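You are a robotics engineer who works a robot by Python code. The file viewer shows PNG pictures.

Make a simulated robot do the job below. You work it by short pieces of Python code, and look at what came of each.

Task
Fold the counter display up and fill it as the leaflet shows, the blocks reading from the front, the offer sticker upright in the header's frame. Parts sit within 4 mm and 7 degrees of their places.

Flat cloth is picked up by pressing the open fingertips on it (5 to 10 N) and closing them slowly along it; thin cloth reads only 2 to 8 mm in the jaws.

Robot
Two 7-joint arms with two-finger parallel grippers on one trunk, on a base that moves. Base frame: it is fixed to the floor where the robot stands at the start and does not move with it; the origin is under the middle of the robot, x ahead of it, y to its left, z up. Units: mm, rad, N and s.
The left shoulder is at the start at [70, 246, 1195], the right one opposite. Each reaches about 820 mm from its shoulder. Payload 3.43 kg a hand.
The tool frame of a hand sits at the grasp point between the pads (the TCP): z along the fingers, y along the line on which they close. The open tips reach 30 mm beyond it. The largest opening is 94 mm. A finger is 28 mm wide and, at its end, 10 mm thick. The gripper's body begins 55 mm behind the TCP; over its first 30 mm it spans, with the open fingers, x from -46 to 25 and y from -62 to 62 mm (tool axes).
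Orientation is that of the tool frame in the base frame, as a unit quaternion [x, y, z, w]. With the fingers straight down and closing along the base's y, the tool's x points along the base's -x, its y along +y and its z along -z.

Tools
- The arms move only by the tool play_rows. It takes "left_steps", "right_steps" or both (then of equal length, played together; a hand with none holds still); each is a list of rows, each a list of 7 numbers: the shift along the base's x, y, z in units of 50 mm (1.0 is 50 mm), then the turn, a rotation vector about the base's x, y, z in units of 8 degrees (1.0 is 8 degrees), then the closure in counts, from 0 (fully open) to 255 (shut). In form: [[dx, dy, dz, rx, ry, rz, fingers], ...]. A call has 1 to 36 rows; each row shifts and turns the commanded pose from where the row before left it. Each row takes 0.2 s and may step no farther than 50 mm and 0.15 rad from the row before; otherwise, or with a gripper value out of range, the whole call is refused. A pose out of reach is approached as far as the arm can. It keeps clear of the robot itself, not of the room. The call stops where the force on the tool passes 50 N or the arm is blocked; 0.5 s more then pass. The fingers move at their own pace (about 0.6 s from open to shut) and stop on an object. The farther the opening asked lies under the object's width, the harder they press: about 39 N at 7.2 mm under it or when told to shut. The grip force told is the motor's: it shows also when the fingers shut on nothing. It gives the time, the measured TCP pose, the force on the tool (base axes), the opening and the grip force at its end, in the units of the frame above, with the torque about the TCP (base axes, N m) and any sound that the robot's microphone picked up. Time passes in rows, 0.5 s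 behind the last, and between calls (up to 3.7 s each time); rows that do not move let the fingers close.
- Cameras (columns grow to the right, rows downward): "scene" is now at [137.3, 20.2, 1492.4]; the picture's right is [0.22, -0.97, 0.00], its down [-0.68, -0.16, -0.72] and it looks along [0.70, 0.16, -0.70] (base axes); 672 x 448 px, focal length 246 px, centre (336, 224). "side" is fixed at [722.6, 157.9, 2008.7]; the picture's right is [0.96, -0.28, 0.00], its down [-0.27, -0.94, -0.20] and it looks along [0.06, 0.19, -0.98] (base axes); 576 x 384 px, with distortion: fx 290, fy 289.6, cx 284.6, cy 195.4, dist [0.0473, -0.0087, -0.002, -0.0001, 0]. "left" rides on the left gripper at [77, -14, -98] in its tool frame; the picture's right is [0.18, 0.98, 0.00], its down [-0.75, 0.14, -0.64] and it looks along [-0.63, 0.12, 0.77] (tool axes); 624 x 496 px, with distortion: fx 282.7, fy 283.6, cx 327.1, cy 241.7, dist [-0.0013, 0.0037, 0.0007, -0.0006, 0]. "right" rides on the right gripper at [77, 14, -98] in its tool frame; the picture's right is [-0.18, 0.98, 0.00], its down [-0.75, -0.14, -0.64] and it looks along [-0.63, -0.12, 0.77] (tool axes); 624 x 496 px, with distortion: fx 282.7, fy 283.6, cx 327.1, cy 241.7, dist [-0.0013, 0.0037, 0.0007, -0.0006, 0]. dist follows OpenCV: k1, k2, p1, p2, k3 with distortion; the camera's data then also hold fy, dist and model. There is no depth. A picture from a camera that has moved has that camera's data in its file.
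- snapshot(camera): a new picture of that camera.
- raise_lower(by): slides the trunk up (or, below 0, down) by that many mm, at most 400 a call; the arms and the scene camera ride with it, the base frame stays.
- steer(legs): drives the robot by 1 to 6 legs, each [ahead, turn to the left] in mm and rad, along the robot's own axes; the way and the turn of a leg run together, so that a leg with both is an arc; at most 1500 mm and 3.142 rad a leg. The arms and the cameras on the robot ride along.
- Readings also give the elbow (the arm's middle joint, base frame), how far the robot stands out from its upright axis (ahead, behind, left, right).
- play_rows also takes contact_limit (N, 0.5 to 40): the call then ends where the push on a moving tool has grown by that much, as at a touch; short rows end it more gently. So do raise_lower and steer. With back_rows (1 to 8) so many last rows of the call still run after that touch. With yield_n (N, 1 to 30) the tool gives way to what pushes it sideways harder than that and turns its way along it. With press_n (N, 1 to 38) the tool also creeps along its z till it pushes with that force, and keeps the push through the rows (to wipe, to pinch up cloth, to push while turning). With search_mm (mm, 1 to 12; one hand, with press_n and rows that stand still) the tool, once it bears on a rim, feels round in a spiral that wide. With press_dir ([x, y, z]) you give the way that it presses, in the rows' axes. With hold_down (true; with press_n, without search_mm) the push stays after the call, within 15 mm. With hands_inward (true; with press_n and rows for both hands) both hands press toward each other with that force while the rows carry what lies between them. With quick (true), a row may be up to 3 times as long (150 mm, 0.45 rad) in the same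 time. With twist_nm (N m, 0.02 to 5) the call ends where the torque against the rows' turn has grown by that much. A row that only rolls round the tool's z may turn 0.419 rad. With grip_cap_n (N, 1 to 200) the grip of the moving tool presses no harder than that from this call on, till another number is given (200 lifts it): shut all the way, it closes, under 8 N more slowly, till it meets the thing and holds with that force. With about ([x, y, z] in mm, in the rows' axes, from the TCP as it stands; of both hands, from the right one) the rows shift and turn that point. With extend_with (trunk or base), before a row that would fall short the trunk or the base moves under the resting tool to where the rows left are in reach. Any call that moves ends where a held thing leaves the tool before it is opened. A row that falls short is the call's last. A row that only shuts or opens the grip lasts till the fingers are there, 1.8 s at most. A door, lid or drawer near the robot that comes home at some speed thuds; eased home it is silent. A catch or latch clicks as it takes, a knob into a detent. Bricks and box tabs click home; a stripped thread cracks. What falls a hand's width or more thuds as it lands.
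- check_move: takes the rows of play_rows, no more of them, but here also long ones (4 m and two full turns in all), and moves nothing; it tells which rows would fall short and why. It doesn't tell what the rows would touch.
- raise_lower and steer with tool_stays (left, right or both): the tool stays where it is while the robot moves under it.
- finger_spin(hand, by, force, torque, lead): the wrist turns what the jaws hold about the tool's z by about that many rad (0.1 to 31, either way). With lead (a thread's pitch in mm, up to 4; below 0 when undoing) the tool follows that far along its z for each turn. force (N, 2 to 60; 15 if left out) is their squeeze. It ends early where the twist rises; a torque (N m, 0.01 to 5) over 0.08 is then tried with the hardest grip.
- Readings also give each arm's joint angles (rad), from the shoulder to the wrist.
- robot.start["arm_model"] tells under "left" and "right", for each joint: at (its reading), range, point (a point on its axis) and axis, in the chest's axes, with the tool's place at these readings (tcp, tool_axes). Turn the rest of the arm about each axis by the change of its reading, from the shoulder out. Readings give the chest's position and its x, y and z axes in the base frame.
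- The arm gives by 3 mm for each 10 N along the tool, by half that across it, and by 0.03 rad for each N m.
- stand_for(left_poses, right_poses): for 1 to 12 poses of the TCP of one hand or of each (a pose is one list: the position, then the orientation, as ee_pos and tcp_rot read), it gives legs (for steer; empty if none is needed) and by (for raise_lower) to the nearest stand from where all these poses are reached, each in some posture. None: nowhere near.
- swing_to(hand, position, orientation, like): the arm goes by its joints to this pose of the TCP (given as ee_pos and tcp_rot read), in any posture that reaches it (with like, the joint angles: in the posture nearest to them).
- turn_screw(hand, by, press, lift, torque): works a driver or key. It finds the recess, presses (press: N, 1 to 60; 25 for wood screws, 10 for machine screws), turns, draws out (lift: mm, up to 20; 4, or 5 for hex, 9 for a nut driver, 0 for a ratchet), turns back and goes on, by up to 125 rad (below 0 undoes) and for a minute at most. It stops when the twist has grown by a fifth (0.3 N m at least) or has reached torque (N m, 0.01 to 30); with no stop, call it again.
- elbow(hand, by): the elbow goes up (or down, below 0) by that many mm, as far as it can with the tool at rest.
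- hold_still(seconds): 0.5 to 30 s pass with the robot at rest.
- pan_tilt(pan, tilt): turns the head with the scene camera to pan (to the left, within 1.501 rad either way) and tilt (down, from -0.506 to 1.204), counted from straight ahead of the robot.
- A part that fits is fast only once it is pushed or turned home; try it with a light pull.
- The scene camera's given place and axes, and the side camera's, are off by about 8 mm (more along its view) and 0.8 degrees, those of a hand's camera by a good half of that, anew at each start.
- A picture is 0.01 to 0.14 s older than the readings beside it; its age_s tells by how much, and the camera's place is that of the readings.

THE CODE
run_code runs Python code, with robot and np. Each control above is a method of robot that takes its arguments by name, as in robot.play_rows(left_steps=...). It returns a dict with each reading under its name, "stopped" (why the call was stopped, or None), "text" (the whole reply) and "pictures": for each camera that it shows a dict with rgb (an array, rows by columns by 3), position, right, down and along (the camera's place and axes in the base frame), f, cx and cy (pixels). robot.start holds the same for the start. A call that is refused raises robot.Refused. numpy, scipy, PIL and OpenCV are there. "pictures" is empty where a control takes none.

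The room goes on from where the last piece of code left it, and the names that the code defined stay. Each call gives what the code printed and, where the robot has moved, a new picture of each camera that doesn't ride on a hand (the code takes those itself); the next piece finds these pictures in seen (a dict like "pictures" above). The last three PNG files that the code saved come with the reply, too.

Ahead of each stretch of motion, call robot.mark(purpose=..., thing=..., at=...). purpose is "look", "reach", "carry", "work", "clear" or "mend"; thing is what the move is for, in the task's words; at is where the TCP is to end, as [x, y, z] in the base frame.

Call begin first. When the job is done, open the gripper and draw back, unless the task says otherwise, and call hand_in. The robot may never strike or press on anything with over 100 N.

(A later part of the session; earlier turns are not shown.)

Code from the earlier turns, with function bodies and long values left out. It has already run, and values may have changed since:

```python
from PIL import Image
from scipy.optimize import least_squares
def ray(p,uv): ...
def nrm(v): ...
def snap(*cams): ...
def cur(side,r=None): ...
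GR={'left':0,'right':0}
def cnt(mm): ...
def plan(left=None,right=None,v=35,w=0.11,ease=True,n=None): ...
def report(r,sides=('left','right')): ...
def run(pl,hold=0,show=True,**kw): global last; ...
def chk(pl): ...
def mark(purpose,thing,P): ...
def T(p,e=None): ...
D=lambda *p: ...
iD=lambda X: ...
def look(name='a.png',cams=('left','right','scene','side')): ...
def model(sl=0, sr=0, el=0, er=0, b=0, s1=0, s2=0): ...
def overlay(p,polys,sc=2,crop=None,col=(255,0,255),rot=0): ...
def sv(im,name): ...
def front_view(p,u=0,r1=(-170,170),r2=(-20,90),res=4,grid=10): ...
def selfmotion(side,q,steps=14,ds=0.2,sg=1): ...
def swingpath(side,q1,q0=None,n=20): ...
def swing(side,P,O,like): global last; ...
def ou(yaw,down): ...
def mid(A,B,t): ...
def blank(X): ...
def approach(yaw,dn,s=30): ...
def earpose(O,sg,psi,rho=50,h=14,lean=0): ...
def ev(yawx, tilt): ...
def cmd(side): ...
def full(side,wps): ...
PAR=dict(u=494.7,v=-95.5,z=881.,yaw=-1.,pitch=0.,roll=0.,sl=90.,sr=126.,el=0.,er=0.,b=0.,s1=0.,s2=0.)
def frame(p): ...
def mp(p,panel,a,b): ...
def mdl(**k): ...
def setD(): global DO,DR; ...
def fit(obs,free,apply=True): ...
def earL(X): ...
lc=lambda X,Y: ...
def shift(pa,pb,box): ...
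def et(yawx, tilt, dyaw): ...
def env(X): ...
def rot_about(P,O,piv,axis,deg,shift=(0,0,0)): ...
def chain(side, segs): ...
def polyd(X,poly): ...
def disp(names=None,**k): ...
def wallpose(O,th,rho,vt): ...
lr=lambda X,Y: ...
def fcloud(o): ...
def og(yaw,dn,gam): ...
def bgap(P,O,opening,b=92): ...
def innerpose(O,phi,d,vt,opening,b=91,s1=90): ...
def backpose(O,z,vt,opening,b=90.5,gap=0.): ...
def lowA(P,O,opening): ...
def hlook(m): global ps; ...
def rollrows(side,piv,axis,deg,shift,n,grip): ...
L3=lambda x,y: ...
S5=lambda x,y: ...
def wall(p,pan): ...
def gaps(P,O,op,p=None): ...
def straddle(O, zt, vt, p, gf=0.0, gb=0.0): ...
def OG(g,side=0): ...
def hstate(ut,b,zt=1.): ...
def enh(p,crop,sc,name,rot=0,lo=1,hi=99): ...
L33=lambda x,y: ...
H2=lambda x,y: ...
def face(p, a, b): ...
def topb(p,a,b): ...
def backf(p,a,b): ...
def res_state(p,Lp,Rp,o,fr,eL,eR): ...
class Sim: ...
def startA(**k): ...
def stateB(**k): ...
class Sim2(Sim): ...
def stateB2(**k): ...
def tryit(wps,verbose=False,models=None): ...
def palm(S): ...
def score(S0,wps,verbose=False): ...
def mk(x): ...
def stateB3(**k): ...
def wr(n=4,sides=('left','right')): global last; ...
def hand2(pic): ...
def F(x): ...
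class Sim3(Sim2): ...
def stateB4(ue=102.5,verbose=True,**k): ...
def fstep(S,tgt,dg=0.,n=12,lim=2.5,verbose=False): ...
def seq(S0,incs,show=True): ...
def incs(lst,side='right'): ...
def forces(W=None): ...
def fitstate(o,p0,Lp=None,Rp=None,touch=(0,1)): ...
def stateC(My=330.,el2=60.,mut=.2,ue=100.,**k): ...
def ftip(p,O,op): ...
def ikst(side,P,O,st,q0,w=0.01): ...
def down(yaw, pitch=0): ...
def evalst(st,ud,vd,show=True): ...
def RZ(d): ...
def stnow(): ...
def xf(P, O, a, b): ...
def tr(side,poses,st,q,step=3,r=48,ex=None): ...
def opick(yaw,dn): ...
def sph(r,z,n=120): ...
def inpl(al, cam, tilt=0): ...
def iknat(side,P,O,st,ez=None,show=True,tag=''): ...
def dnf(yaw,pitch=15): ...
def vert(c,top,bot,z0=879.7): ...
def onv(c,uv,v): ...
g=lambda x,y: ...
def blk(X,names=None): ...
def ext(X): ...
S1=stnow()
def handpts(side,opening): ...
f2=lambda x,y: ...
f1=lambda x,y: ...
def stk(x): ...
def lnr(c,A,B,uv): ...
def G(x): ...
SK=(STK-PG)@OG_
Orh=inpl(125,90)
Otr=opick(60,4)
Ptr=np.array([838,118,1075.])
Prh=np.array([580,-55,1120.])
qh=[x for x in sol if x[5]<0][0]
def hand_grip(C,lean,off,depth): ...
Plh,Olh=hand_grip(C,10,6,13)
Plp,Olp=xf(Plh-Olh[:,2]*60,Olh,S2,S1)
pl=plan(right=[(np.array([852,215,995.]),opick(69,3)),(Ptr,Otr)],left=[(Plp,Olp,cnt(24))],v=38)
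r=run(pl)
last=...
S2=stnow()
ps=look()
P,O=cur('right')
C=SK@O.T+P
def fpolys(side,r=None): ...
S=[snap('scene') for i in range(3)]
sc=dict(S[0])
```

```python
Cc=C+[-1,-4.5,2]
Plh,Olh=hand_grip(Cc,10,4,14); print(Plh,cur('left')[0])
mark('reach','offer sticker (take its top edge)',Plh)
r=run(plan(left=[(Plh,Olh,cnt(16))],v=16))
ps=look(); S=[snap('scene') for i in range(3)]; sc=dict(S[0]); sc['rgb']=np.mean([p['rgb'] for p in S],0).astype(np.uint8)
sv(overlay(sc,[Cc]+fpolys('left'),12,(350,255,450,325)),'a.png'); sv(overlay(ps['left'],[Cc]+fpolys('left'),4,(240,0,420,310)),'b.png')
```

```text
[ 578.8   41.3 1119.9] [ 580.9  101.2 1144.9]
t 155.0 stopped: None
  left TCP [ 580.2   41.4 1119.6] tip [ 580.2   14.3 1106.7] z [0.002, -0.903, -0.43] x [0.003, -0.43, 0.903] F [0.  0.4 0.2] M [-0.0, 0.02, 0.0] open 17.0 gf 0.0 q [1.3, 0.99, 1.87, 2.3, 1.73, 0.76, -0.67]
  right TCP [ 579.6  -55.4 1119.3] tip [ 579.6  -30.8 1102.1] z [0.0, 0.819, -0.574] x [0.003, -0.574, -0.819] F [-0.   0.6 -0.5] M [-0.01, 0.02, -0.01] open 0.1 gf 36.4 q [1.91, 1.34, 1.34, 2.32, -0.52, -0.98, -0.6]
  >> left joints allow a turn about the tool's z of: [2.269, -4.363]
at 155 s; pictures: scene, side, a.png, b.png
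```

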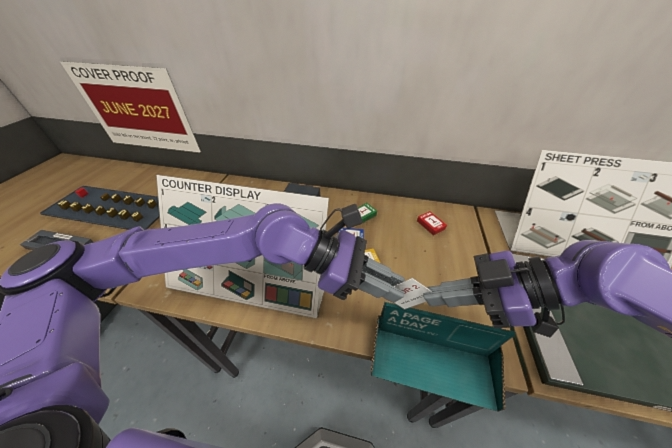

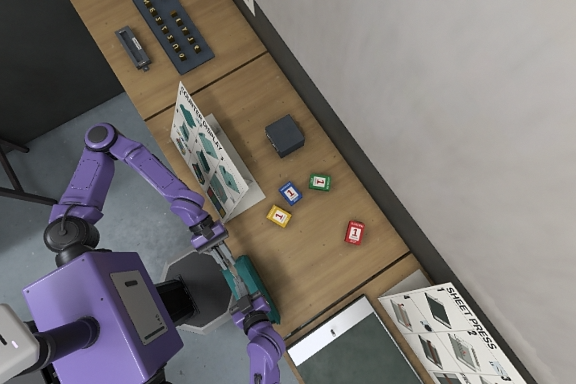

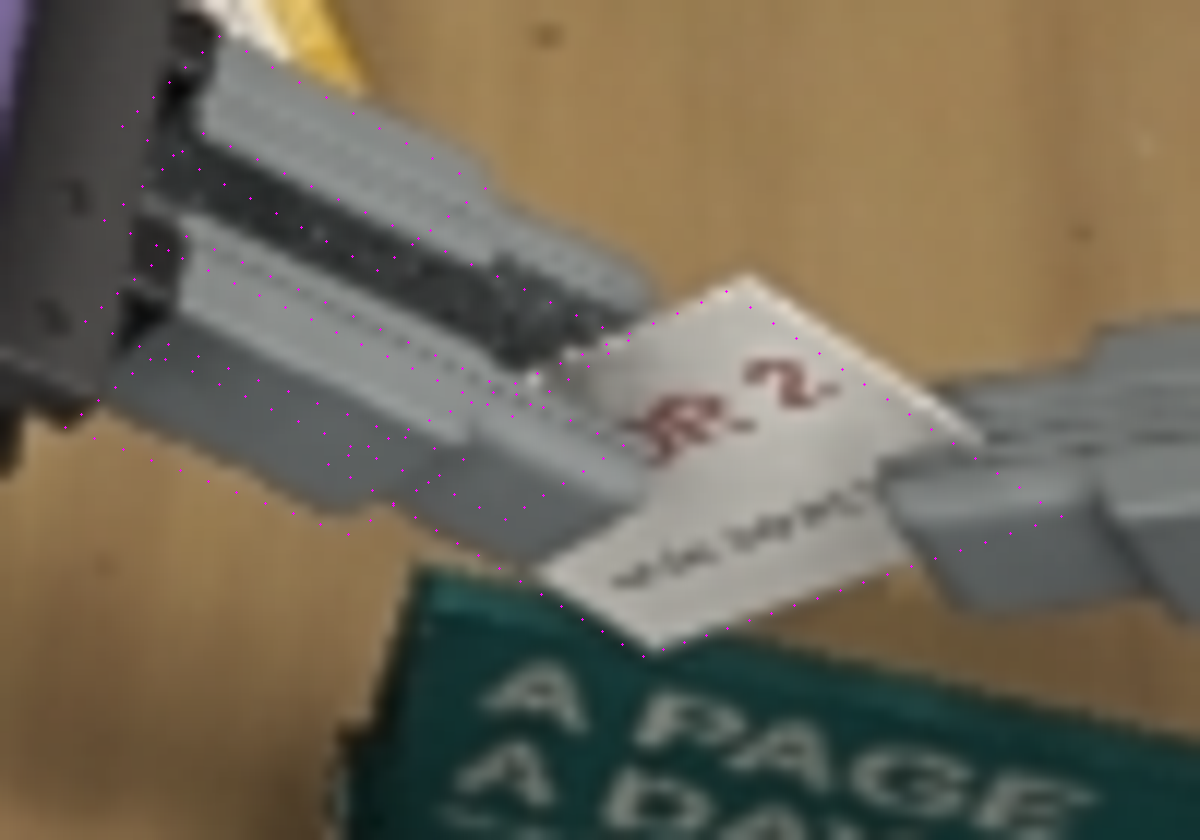

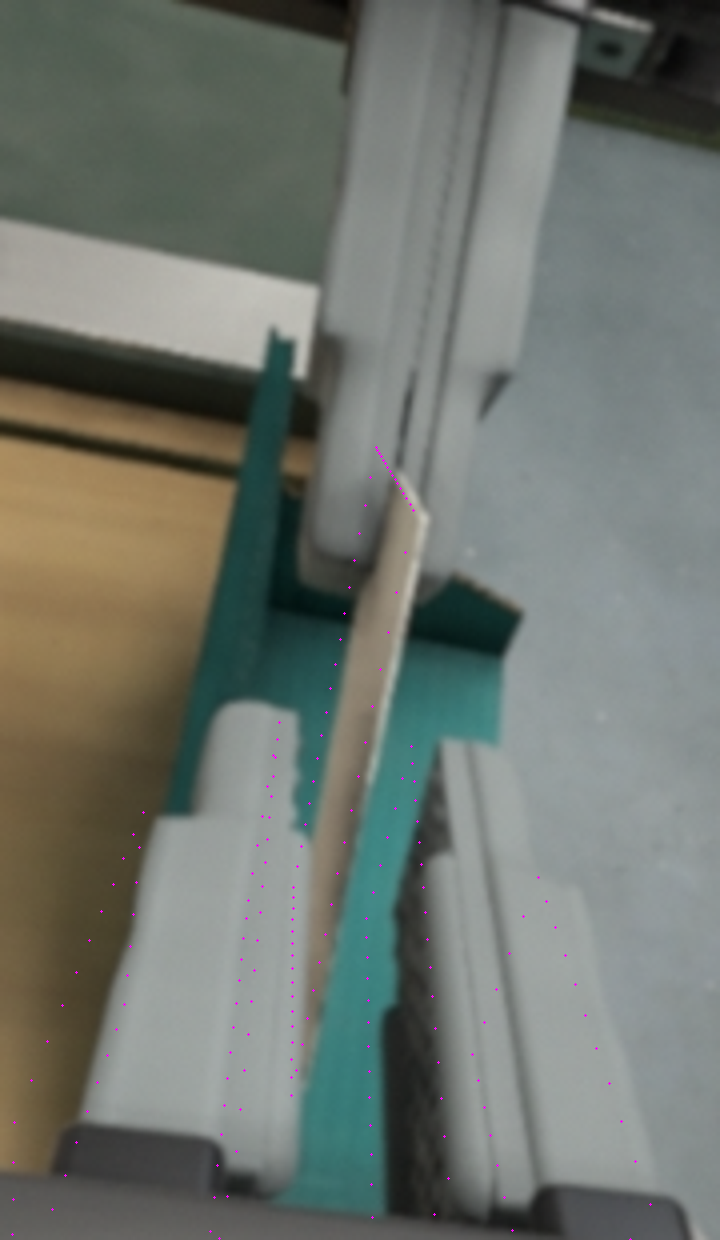

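```python
def onu(c,uv,u): d=ray(c,np.array(uv,float))[0]; return c['position']+d*(u-c['position'][0])/d[0]
c=T(sc); s8=lambda x,y:(320+x/8,235+y/8)
M=np.array([onu(c,s8(*p),579.8) for p in[(472,462),(735,341),(673,595)]]); print(M,np.linalg.norm(M[0]-M[1]),np.linalg.norm(M[0]-M[2]),np.degrees(np.arccos(nrm(M[1]-M[0])@nrm(M[2]-M[0])))); print(Cc)
SW,SH=75.,64.5
def rect(c0,ang,u):
    up_=np.array([0,np.sin(ang),np.cos(ang)]); lf=np.array([0,np.cos(ang),-np.sin(ang)]); c0=np.array([u,*c0])
    return np.array([c0+up_*SH/2*a+lf*SW/2*b for a,b in((1,1),(1,-1),(-1,-1),(-1,1))])
s=least_squares(lambda x:(rect(x[:2],x[2],579.8)[[0,1,3]]-M).ravel(),[0,1100,1]); Cm=rect(s.x[:2],s.x[2],579.8); print(Cm,np.degrees(s.x[2]),s.fun)
Plh,Olh=hand_grip(Cm,33,SW/2-10,15); print(Plh)
pl=plan(left=[(Plh,Olh,cnt(13))],v=14,w=.1); tr('left',pl['left'],S2,last['left_joint angles'],step=2); chk(pl)
print((Cm-Plh)@Olh)
```

```text
[[ 579.8   43.2 1089.6]
 [ 579.8   -0.2 1153.6]
 [ 579.8   -8.6 1049.4]] 77.32186026759643 65.53557351624396 93.63825444800655
[[ 578.8   45.6 1087.1]
 [ 579.     0.9 1149.6]
 [ 579.4  -52.5 1111.3]
 [ 579.2   -7.8 1048.8]]
[[ 579.8   43.5 1089.9]
 [ 579.8   -0.5 1150.6]
 [ 579.8  -52.7 1112.8]
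 [ 579.8   -8.7 1052.1]] 54.112106633408004 [ 0.   0.3  0.3  0.  -0.2 -2.9  0.  -0.1  2.6]
[ 579.8   55.5 1090.7]
   0 [1.29, 0.99, 1.86, 2.3, 1.74, 0.76, -0.68] e0 m0.22 d313 elbow [ 456.  522. 1156.] wrist [ 580.  213. 1201.]
   2 [1.15, 1.03, 1.92, 2.3, 1.86, 0.65, -0.84] e0 m0.21 d311 elbow [ 441.  529. 1136.] wrist [ 580.  225. 1172.]
   4 [0.87, 1.04, 2.06, 2.29, 2.1, 0.58, -1.18] e0 m0.23 d315 elbow [ 416.  532. 1099.] wrist [ 580.  240. 1126.]
   6 [0.69, 1.02, 2.16, 2.26, 2.23, 0.59, -1.39] e0 m0.25 d321 elbow [ 402.  529. 1075.] wrist [ 580.  245. 1100.]
   links {'board': (60, 6), 'gus': (68, 6)} max dq 0.18
6 rows: every row is in reach
[[ -0.2   0.   12. ]
 [ 62.7   0.   52.8]
 [ 27.6   0.  106.9]
 [-35.3   0.   66.1]]
at 155 s; pictures: scene, side
```

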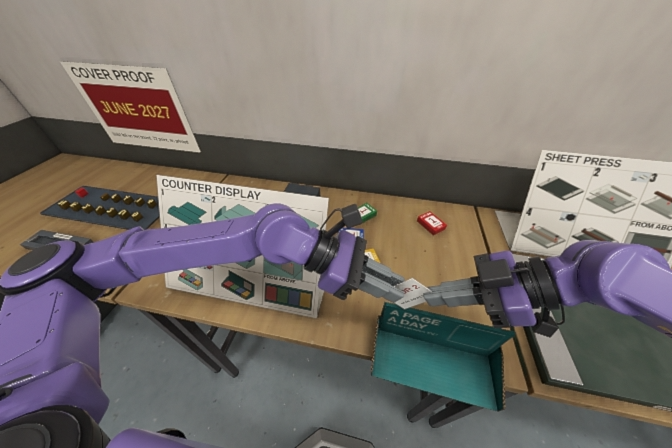

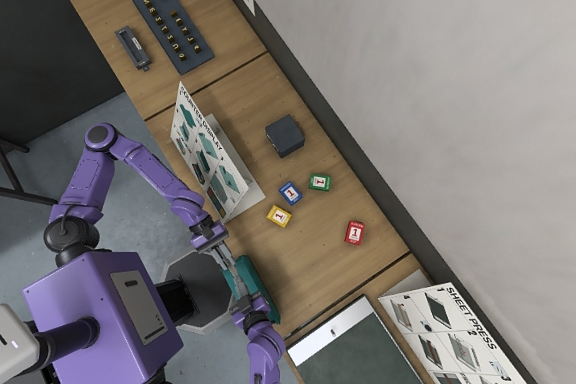

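```python
import inspect, time
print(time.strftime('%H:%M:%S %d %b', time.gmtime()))
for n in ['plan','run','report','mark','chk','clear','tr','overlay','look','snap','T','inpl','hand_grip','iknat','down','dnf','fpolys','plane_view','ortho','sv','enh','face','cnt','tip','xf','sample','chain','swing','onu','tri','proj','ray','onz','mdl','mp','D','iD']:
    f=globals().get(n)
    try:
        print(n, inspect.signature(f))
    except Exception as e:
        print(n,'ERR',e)
print(cur, cmd, GR)
print(type(pl), {k:(np.array(v).shape if hasattr(v,'__len__') else v) for k,v in pl.items()} if isinstance(pl,dict) else pl)
print(PAR)
print(last['text'])
```

```text
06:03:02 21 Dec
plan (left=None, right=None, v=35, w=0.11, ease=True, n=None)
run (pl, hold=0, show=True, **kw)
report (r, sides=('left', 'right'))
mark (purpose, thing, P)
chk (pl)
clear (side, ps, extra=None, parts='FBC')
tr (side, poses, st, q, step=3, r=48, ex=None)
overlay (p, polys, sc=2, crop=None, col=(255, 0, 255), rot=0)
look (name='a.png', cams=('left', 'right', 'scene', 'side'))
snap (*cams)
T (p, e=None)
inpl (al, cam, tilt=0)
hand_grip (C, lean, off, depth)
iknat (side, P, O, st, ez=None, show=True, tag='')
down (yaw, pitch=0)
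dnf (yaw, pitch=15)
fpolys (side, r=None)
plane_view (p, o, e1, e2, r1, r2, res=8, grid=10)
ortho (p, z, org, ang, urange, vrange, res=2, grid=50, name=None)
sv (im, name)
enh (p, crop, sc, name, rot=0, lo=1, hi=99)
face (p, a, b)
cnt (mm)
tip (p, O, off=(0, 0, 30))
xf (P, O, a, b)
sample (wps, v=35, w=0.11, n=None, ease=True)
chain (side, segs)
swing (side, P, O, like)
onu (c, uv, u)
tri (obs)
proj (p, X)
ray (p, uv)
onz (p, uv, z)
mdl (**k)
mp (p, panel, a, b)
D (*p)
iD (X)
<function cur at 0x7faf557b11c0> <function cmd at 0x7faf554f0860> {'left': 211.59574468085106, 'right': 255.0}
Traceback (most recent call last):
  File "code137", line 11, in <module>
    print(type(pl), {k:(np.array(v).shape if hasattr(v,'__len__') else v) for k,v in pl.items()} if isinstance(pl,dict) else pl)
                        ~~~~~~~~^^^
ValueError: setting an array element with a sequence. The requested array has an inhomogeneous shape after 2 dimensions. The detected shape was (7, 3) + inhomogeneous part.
at 155 s; pictures: none, as the robot has not moved
```

```python
print(PAR)
for k,v in pl.items():
    print(k,len(v))
    for w in v: print('  ',np.round(w[0],1), w[2], type(w[1]))
print(cur('left'),cur('right'))
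print(cmd('left'),cmd('right'))
print(Plh, Olh.as_matrix() if hasattr(Olh,'as_matrix') else Olh)
print(Cm)
ps=look()
print(last['text'])
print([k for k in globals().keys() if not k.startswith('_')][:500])
```

```text
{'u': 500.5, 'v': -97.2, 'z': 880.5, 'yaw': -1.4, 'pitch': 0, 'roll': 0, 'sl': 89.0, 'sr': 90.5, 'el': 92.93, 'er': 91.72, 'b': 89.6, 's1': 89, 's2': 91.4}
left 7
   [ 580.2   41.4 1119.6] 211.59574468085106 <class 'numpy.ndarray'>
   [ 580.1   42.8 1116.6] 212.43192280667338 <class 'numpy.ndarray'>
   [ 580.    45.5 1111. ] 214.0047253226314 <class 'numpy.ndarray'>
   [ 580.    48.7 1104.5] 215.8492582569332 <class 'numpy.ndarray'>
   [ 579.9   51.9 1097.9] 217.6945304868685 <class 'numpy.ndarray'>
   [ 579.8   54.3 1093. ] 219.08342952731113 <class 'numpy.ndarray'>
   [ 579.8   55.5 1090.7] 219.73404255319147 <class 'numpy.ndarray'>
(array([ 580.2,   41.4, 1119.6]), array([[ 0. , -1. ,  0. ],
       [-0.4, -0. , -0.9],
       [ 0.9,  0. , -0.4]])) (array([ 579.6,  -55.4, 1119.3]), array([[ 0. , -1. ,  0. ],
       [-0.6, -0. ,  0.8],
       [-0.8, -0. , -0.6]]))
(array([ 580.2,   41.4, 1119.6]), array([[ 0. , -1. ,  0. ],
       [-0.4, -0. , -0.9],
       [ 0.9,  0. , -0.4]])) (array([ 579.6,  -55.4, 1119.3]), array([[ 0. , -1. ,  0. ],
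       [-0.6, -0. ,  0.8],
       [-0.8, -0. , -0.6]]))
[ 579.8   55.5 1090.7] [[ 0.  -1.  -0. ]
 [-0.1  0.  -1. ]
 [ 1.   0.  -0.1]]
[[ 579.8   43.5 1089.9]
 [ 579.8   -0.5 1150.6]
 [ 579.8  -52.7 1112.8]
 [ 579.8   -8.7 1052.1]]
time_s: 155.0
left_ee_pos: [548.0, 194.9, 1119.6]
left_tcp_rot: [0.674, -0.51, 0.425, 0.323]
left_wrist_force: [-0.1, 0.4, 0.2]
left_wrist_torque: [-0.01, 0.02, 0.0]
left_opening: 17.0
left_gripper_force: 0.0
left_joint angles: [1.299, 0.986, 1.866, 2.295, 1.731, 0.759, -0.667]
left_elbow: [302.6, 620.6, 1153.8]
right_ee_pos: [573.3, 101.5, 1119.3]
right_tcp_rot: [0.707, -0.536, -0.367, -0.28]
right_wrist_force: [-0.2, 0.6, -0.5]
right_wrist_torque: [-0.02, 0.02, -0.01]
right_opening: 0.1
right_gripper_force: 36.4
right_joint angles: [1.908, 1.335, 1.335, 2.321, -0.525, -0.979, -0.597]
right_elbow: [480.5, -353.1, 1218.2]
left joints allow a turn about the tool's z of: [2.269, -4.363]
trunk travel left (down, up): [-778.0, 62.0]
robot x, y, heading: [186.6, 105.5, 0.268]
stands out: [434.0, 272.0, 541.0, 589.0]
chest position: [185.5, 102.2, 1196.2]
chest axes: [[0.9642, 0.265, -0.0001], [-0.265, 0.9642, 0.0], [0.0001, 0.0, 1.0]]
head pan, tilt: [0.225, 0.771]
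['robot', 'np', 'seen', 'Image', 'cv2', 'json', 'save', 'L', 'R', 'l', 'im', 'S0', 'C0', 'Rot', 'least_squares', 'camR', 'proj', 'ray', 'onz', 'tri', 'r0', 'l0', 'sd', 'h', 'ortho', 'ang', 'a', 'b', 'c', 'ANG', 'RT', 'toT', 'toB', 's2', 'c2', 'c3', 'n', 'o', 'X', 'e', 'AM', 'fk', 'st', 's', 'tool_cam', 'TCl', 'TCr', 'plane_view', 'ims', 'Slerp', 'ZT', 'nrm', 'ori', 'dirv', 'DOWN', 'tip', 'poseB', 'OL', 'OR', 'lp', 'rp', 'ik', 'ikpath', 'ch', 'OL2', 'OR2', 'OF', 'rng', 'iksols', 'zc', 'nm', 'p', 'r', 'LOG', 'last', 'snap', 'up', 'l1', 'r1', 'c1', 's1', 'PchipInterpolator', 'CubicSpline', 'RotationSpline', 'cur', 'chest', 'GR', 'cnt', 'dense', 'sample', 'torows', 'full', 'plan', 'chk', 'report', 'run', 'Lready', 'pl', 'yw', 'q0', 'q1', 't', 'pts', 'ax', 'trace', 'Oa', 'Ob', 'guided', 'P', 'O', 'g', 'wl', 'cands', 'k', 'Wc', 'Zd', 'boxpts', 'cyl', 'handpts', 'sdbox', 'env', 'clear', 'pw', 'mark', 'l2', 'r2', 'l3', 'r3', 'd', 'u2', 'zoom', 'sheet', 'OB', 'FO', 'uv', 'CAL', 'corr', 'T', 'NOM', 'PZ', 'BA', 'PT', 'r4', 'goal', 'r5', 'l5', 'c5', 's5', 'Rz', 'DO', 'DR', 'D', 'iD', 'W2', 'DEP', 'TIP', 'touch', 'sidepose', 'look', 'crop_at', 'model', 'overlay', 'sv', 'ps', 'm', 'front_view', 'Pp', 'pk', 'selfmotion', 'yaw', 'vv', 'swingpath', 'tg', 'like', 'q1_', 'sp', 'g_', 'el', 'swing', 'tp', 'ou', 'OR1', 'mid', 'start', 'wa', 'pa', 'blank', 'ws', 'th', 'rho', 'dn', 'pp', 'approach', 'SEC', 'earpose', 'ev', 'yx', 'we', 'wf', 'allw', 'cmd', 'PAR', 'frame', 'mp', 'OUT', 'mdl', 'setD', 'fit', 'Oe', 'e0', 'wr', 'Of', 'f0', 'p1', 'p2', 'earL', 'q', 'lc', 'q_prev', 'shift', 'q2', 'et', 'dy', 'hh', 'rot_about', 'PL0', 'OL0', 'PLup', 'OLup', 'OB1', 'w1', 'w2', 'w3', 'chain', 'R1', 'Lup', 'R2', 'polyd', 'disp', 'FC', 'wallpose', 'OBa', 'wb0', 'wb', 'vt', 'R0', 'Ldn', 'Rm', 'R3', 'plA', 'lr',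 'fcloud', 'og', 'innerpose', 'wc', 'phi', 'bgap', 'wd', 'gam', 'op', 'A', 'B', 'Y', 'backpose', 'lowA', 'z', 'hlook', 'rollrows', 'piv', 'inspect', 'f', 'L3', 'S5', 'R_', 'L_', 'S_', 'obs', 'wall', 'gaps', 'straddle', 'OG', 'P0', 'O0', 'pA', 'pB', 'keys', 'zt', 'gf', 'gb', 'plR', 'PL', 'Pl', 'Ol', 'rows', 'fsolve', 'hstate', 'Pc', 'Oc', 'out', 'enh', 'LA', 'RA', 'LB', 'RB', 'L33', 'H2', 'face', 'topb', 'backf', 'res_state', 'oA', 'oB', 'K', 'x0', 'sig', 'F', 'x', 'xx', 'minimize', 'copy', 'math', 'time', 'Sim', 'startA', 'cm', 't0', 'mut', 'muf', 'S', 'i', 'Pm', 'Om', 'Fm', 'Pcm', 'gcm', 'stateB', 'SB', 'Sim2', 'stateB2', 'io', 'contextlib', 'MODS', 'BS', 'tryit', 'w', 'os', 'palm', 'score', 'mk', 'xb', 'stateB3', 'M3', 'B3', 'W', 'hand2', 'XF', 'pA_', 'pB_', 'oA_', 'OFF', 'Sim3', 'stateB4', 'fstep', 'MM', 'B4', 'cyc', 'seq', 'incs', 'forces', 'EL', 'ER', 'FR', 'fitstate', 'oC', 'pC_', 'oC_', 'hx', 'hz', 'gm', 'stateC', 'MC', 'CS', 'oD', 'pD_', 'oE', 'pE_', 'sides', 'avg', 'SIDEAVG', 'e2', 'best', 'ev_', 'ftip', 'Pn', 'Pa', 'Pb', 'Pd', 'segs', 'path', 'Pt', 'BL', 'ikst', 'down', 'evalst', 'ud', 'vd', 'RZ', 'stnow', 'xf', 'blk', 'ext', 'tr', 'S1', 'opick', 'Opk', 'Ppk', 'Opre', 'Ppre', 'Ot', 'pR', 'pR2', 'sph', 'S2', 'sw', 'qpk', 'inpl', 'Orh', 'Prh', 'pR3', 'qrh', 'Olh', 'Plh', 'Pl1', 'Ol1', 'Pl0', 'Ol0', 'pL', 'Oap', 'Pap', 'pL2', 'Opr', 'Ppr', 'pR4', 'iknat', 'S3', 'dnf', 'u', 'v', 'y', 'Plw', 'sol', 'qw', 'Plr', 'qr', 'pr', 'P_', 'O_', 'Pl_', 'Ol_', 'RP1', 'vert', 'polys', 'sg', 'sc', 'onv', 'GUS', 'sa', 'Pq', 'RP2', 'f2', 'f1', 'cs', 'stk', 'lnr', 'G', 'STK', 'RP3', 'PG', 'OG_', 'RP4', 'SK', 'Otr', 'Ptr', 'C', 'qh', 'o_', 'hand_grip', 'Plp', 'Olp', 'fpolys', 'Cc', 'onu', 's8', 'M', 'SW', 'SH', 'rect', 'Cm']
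at 155 s; pictures: none, as the robot has not moved
```

```python
print(ps.keys() if isinstance(ps,dict) else type(ps))
sv(Image.fromarray(ps['scene']['rgb']).resize((1344,896),Image.LANCZOS),'a.png') if False else Image.fromarray(ps['scene']['rgb']).resize((1344,896),Image.LANCZOS).save('b.png')
Image.fromarray(np.hstack([ps['left']['rgb'],ps['right']['rgb']])).save('c.png')
print(chk(pl))
```

```text
dict_keys(['left', 'right', 'scene', 'side'])
6 rows: every row is in reach
None
at 155 s; pictures: scene, side, b.png, c.png
```

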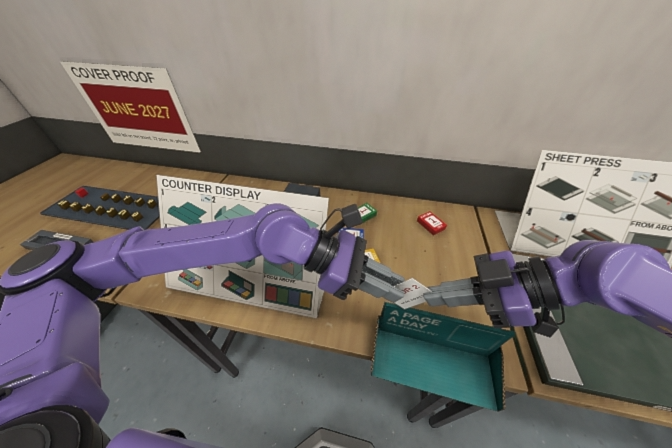

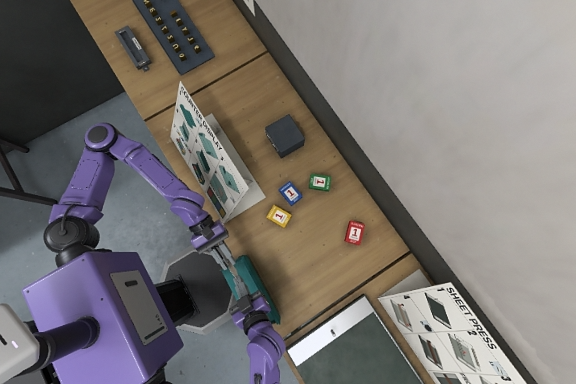

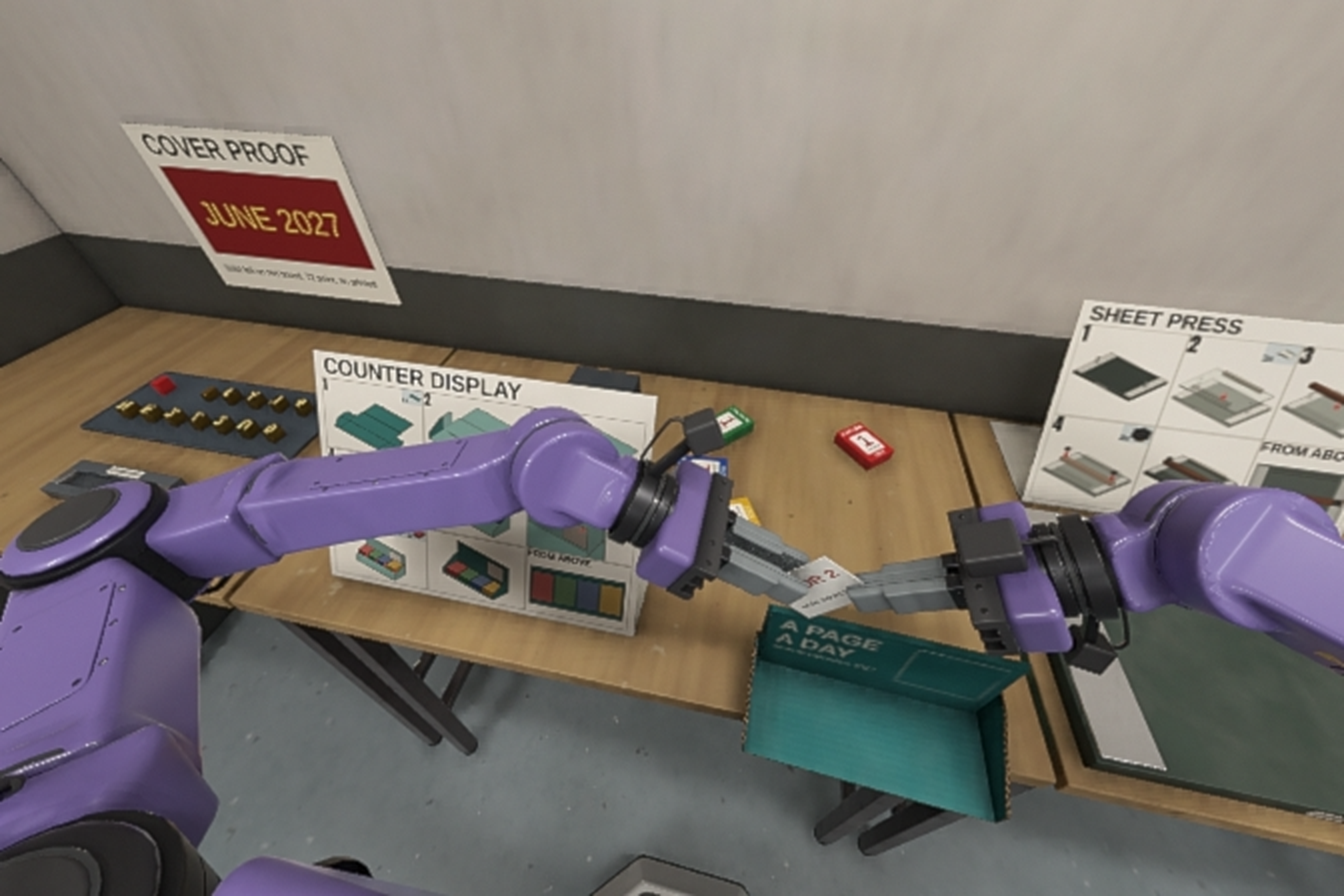

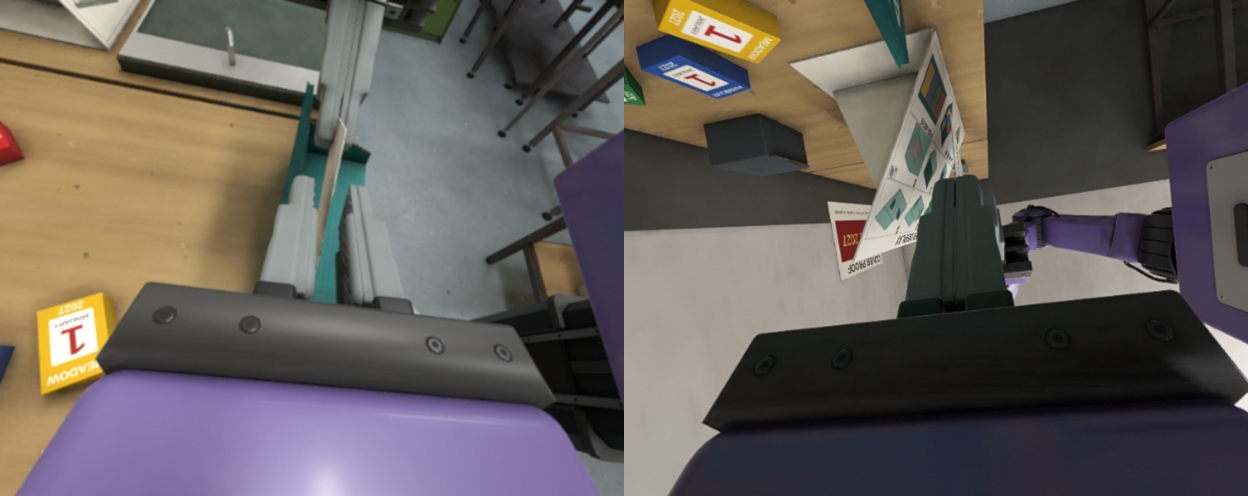

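```python
mark('reach','offer sticker',Plh)
run(pl)
ps=look('a.png')
pS=T(ps['scene']); pL_=T(ps['left'])
try:
    im=overlay(pL_,fpolys('left')+[Cm[[0,1,2,3,0]]],sc=4,crop=(240,90,420,320))
    sv(im,'b.png')
    im=overlay(pS,fpolys('left')+[Cm[[0,1,2,3,0]]],sc=8,crop=(350,250,480,330))
    sv(im,'c.png')
except Exception as e:
    print('err',e)
```

```text
t 156.9 stopped: None
  left TCP [ 579.3   55.2 1091.4] tip [ 579.5   25.2 1089.9] z [0.005, -0.999, -0.05] x [-0.003, -0.05, 0.999] F [0.  0.8 0.3] M [0.02, 0.03, 0.0] open 13.9 gf 0.0 q [0.72, 1.03, 2.14, 2.27, 2.25, 0.57, -1.39]
  right TCP [ 579.7  -55.4 1119.3] tip [ 579.6  -30.9 1102.1] z [-0.002, 0.819, -0.574] x [0.002, -0.574, -0.819] F [-0.6 -0.6 -0.9] M [0.01, -0.0, -0.01] open 0.1 gf 36.8 q [1.91, 1.34, 1.34, 2.32, -0.52, -0.98, -0.6]
  >> left joints allow a turn about the tool's z of: [1.745, -4.712]
at 157 s; pictures: scene, side, b.png, c.png
```

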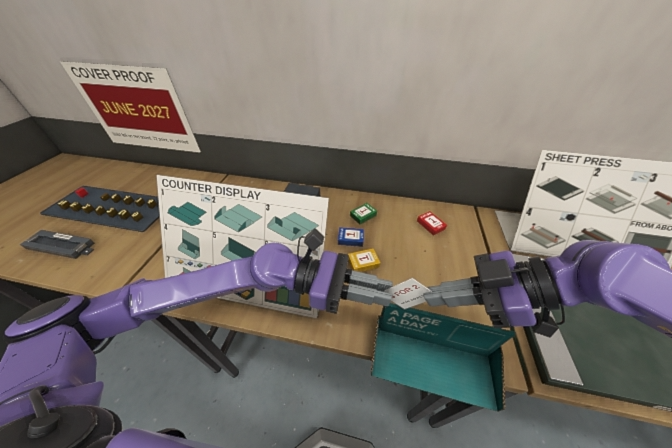

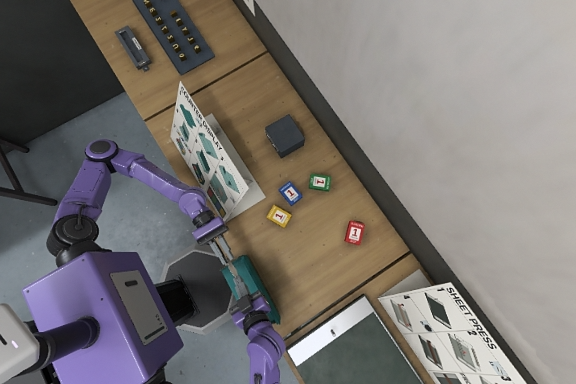

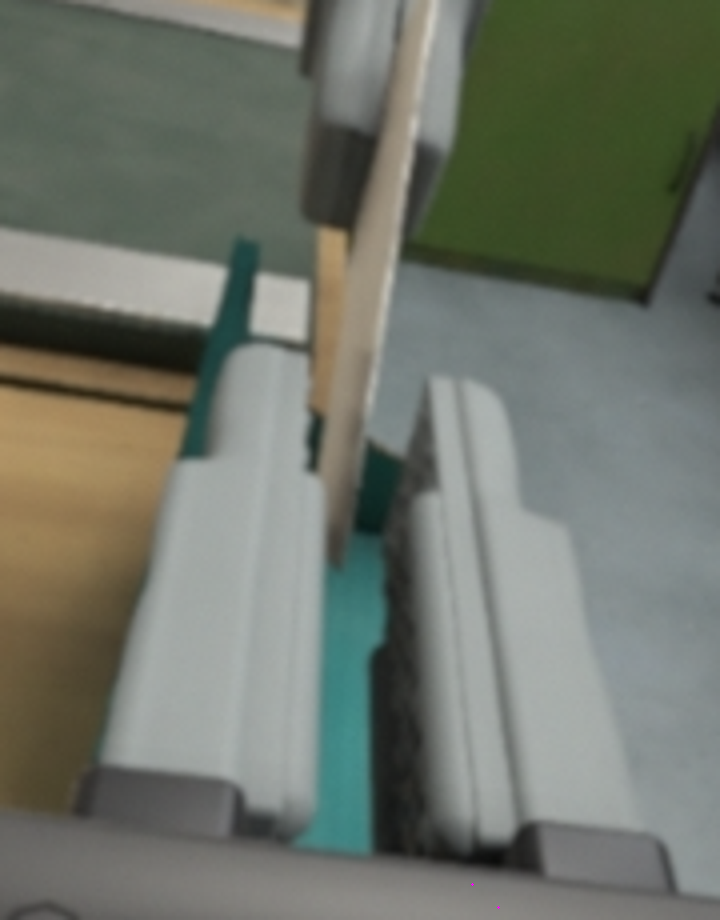

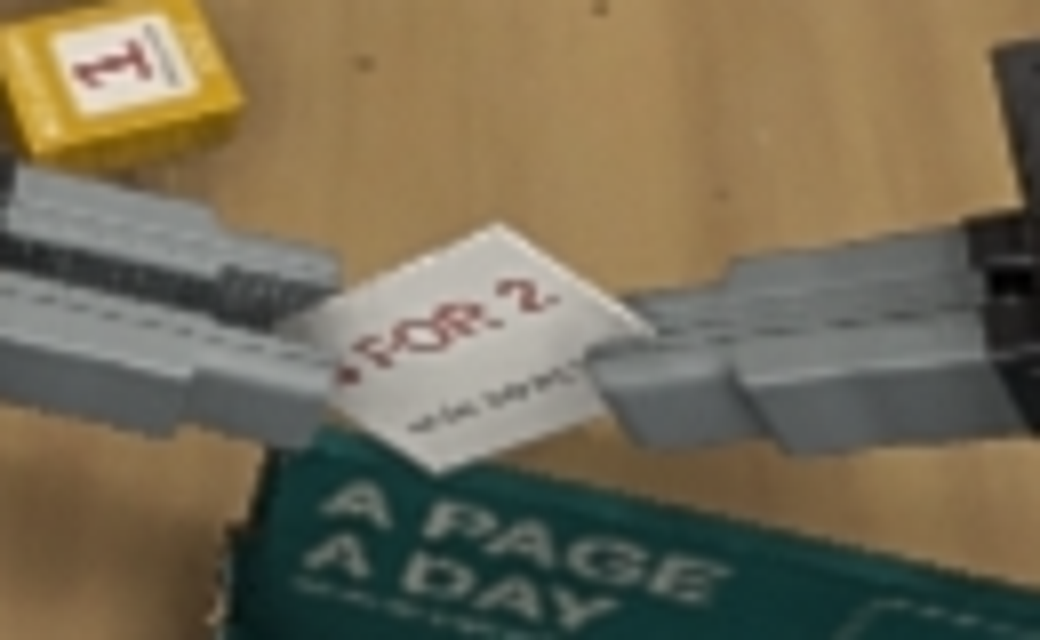

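```python
print(ps['scene']['position'], pS['position'], seen['scene']['position'])
im=overlay(ps['left'],fpolys('left')+[Cm[[0,1,2,3,0]]],sc=4,crop=(240,90,420,320)); sv(im,'b.png')
im=overlay(ps['scene'],fpolys('left')+[Cm[[0,1,2,3,0]]],sc=8,crop=(350,250,480,330)); sv(im,'c.png')
```

```text
[ 313.1  159.8 1493. ] [ 345.5   69.  1485.4] [ 313.1  159.8 1493. ]
at 157 s; pictures: b.png, c.png
```

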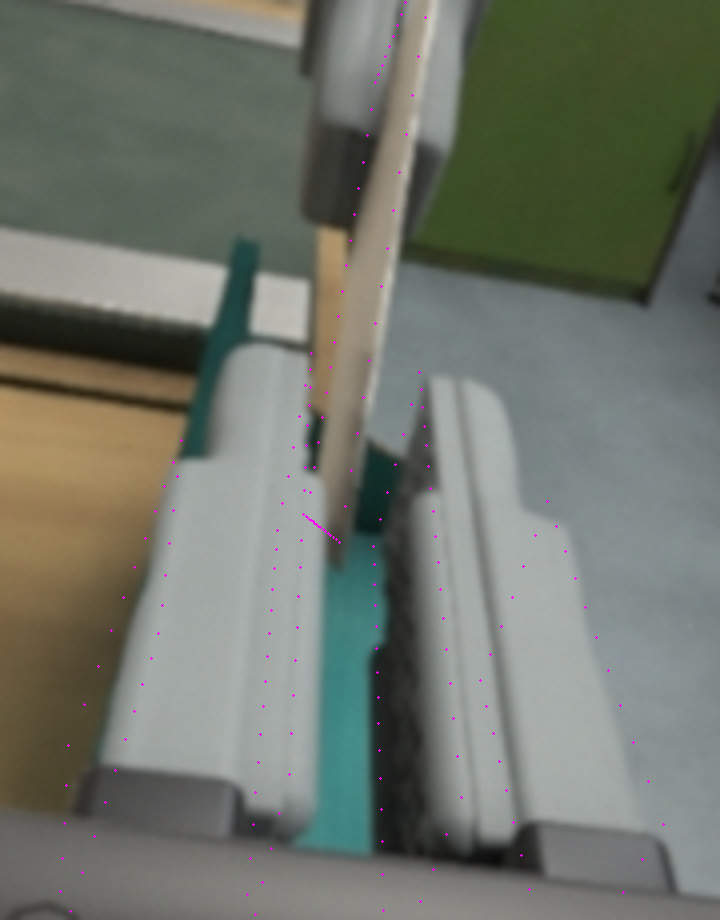

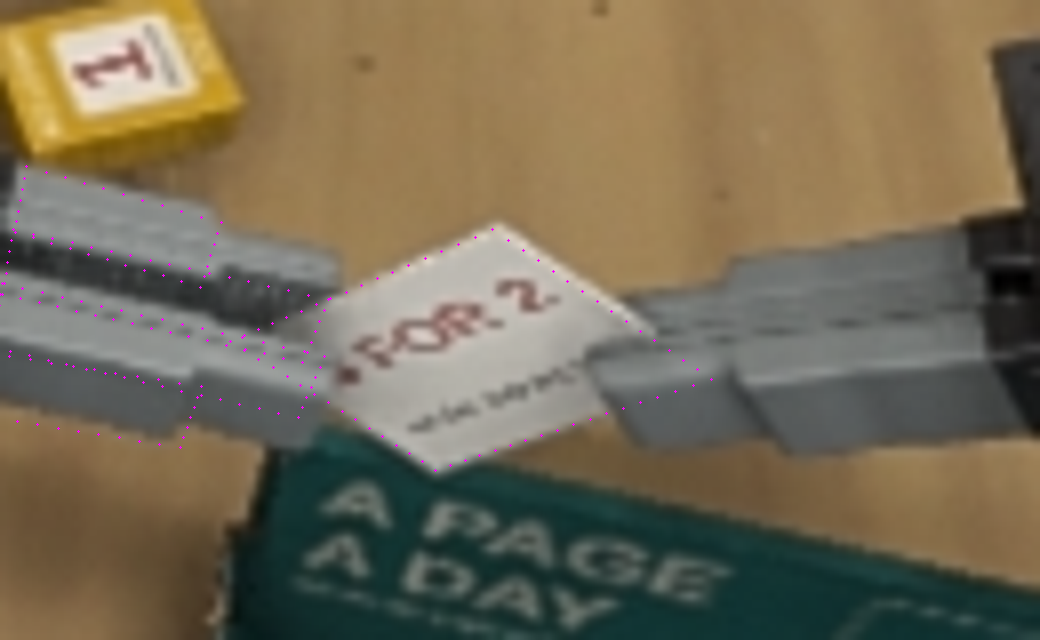

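```python
mark('reach','offer sticker',Plh)
last=robot.play_rows(left_steps=[[0,0,0,0,0,0,255]])
GR['left']=255.0
report(last)
ps=look('a.png')
im=overlay(ps['left'],fpolys('left')+[Cm[[0,1,2,3,0]]],sc=4,crop=(240,60,420,320)); sv(im,'b.png')
im=overlay(ps['scene'],fpolys('left')+[Cm[[0,1,2,3,0]]],sc=8,crop=(350,250,480,330)); sv(im,'c.png')
```

```text
t 157.4 stopped: None
  left TCP [ 579.4   55.2 1091.3] tip [ 579.5   25.2 1089.8] z [0.001, -0.999, -0.051] x [-0.002, -0.051, 0.999] F [ 0.  -0.3 -0.5] M [-0.0, 0.03, 0.01] open 0.0 gf 36.0 q [0.72, 1.03, 2.14, 2.27, 2.24, 0.57, -1.39]
  right TCP [ 579.7  -55.4 1119.2] tip [ 579.7  -30.9 1102. ] z [0.001, 0.819, -0.574] x [0.0, -0.574, -0.819] F [-0.3  0.5  0.7] M [-0.01, -0.02, -0.04] open 0.1 gf 36.6 q [1.91, 1.34, 1.34, 2.32, -0.52, -0.98, -0.6]
  >> left_mean force: [-0.29, 0.16, -0.07]
  >> right_mean force: [0.3, 0.33, -0.04]
  >> left joints allow a turn about the tool's z of: [1.745, -4.712]
at 157 s; pictures: scene, side, b.png, c.png
```

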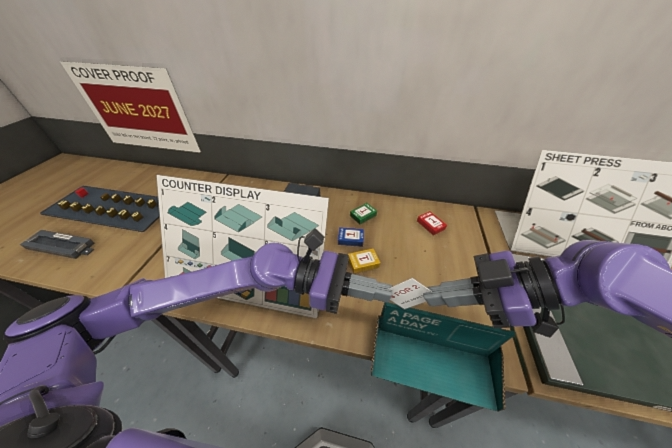

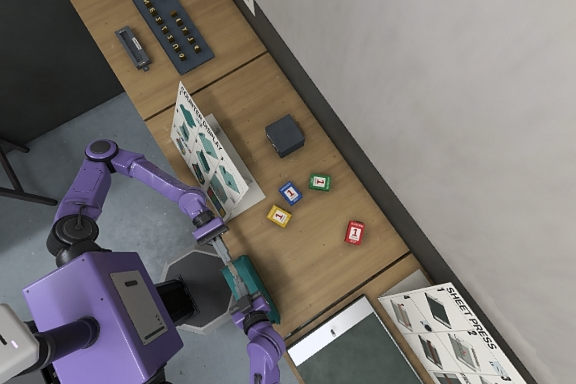

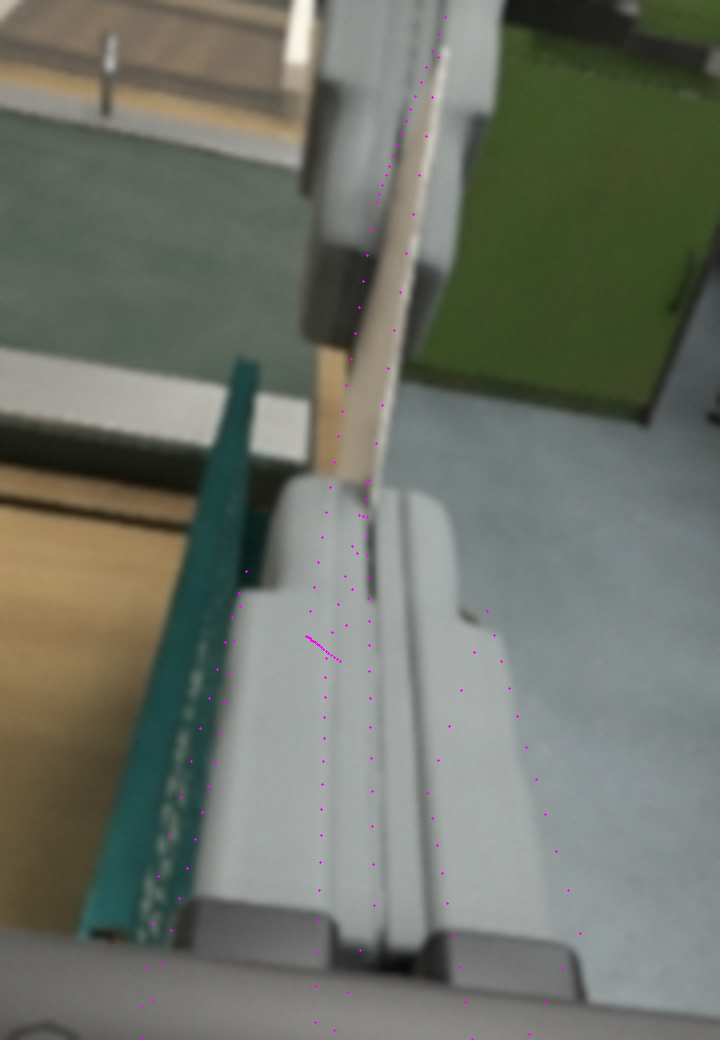

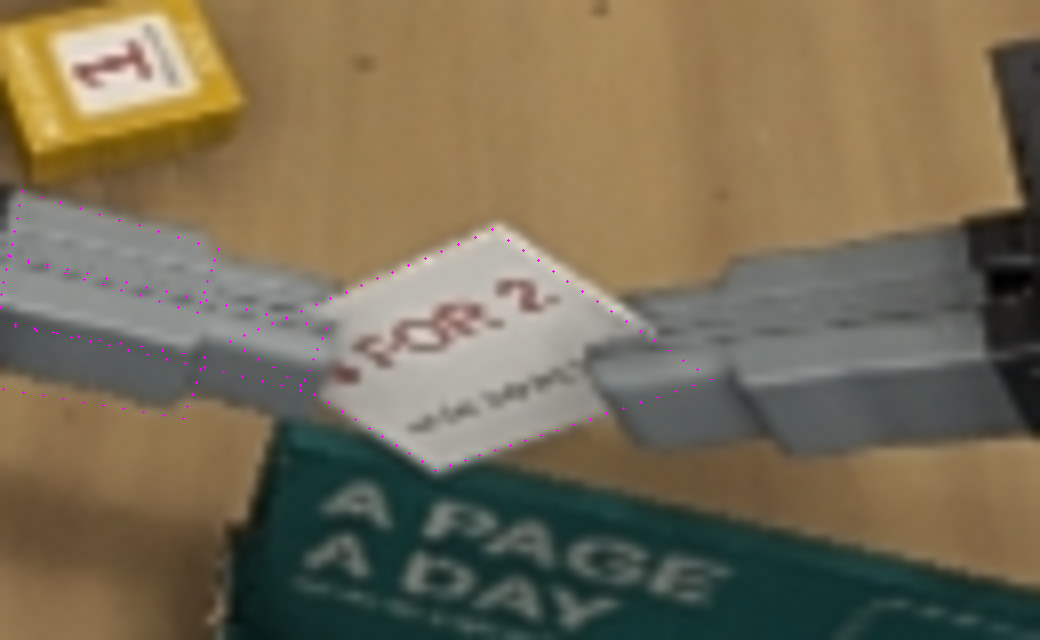

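```python
setD()
M_=mdl()
print(type(M_), len(M_))
fr=np.array([D(99.5,-24.3,110.8),D(99.5,-108.3,110.8),D(99.5,-108.3,35.5),D(99.5,-24.3,35.5),D(99.5,-24.3,110.8)])
polys=list(M_.values()) if isinstance(M_,dict) else list(M_)
im=overlay(ps['scene'],polys+[fr],sc=7,crop=(360,290,525,420)); sv(im,'a.png')
im=overlay(ps['left'],polys+[fr],sc=4,crop=(220,130,400,320)); sv(im,'b.png')
im=overlay(ps['side'],polys+[fr],sc=10,crop=(210,240,300,335)); sv(im,'c.png')
```

```text
<class 'list'> 10
at 157 s; pictures: a.png, b.png, c.png
```

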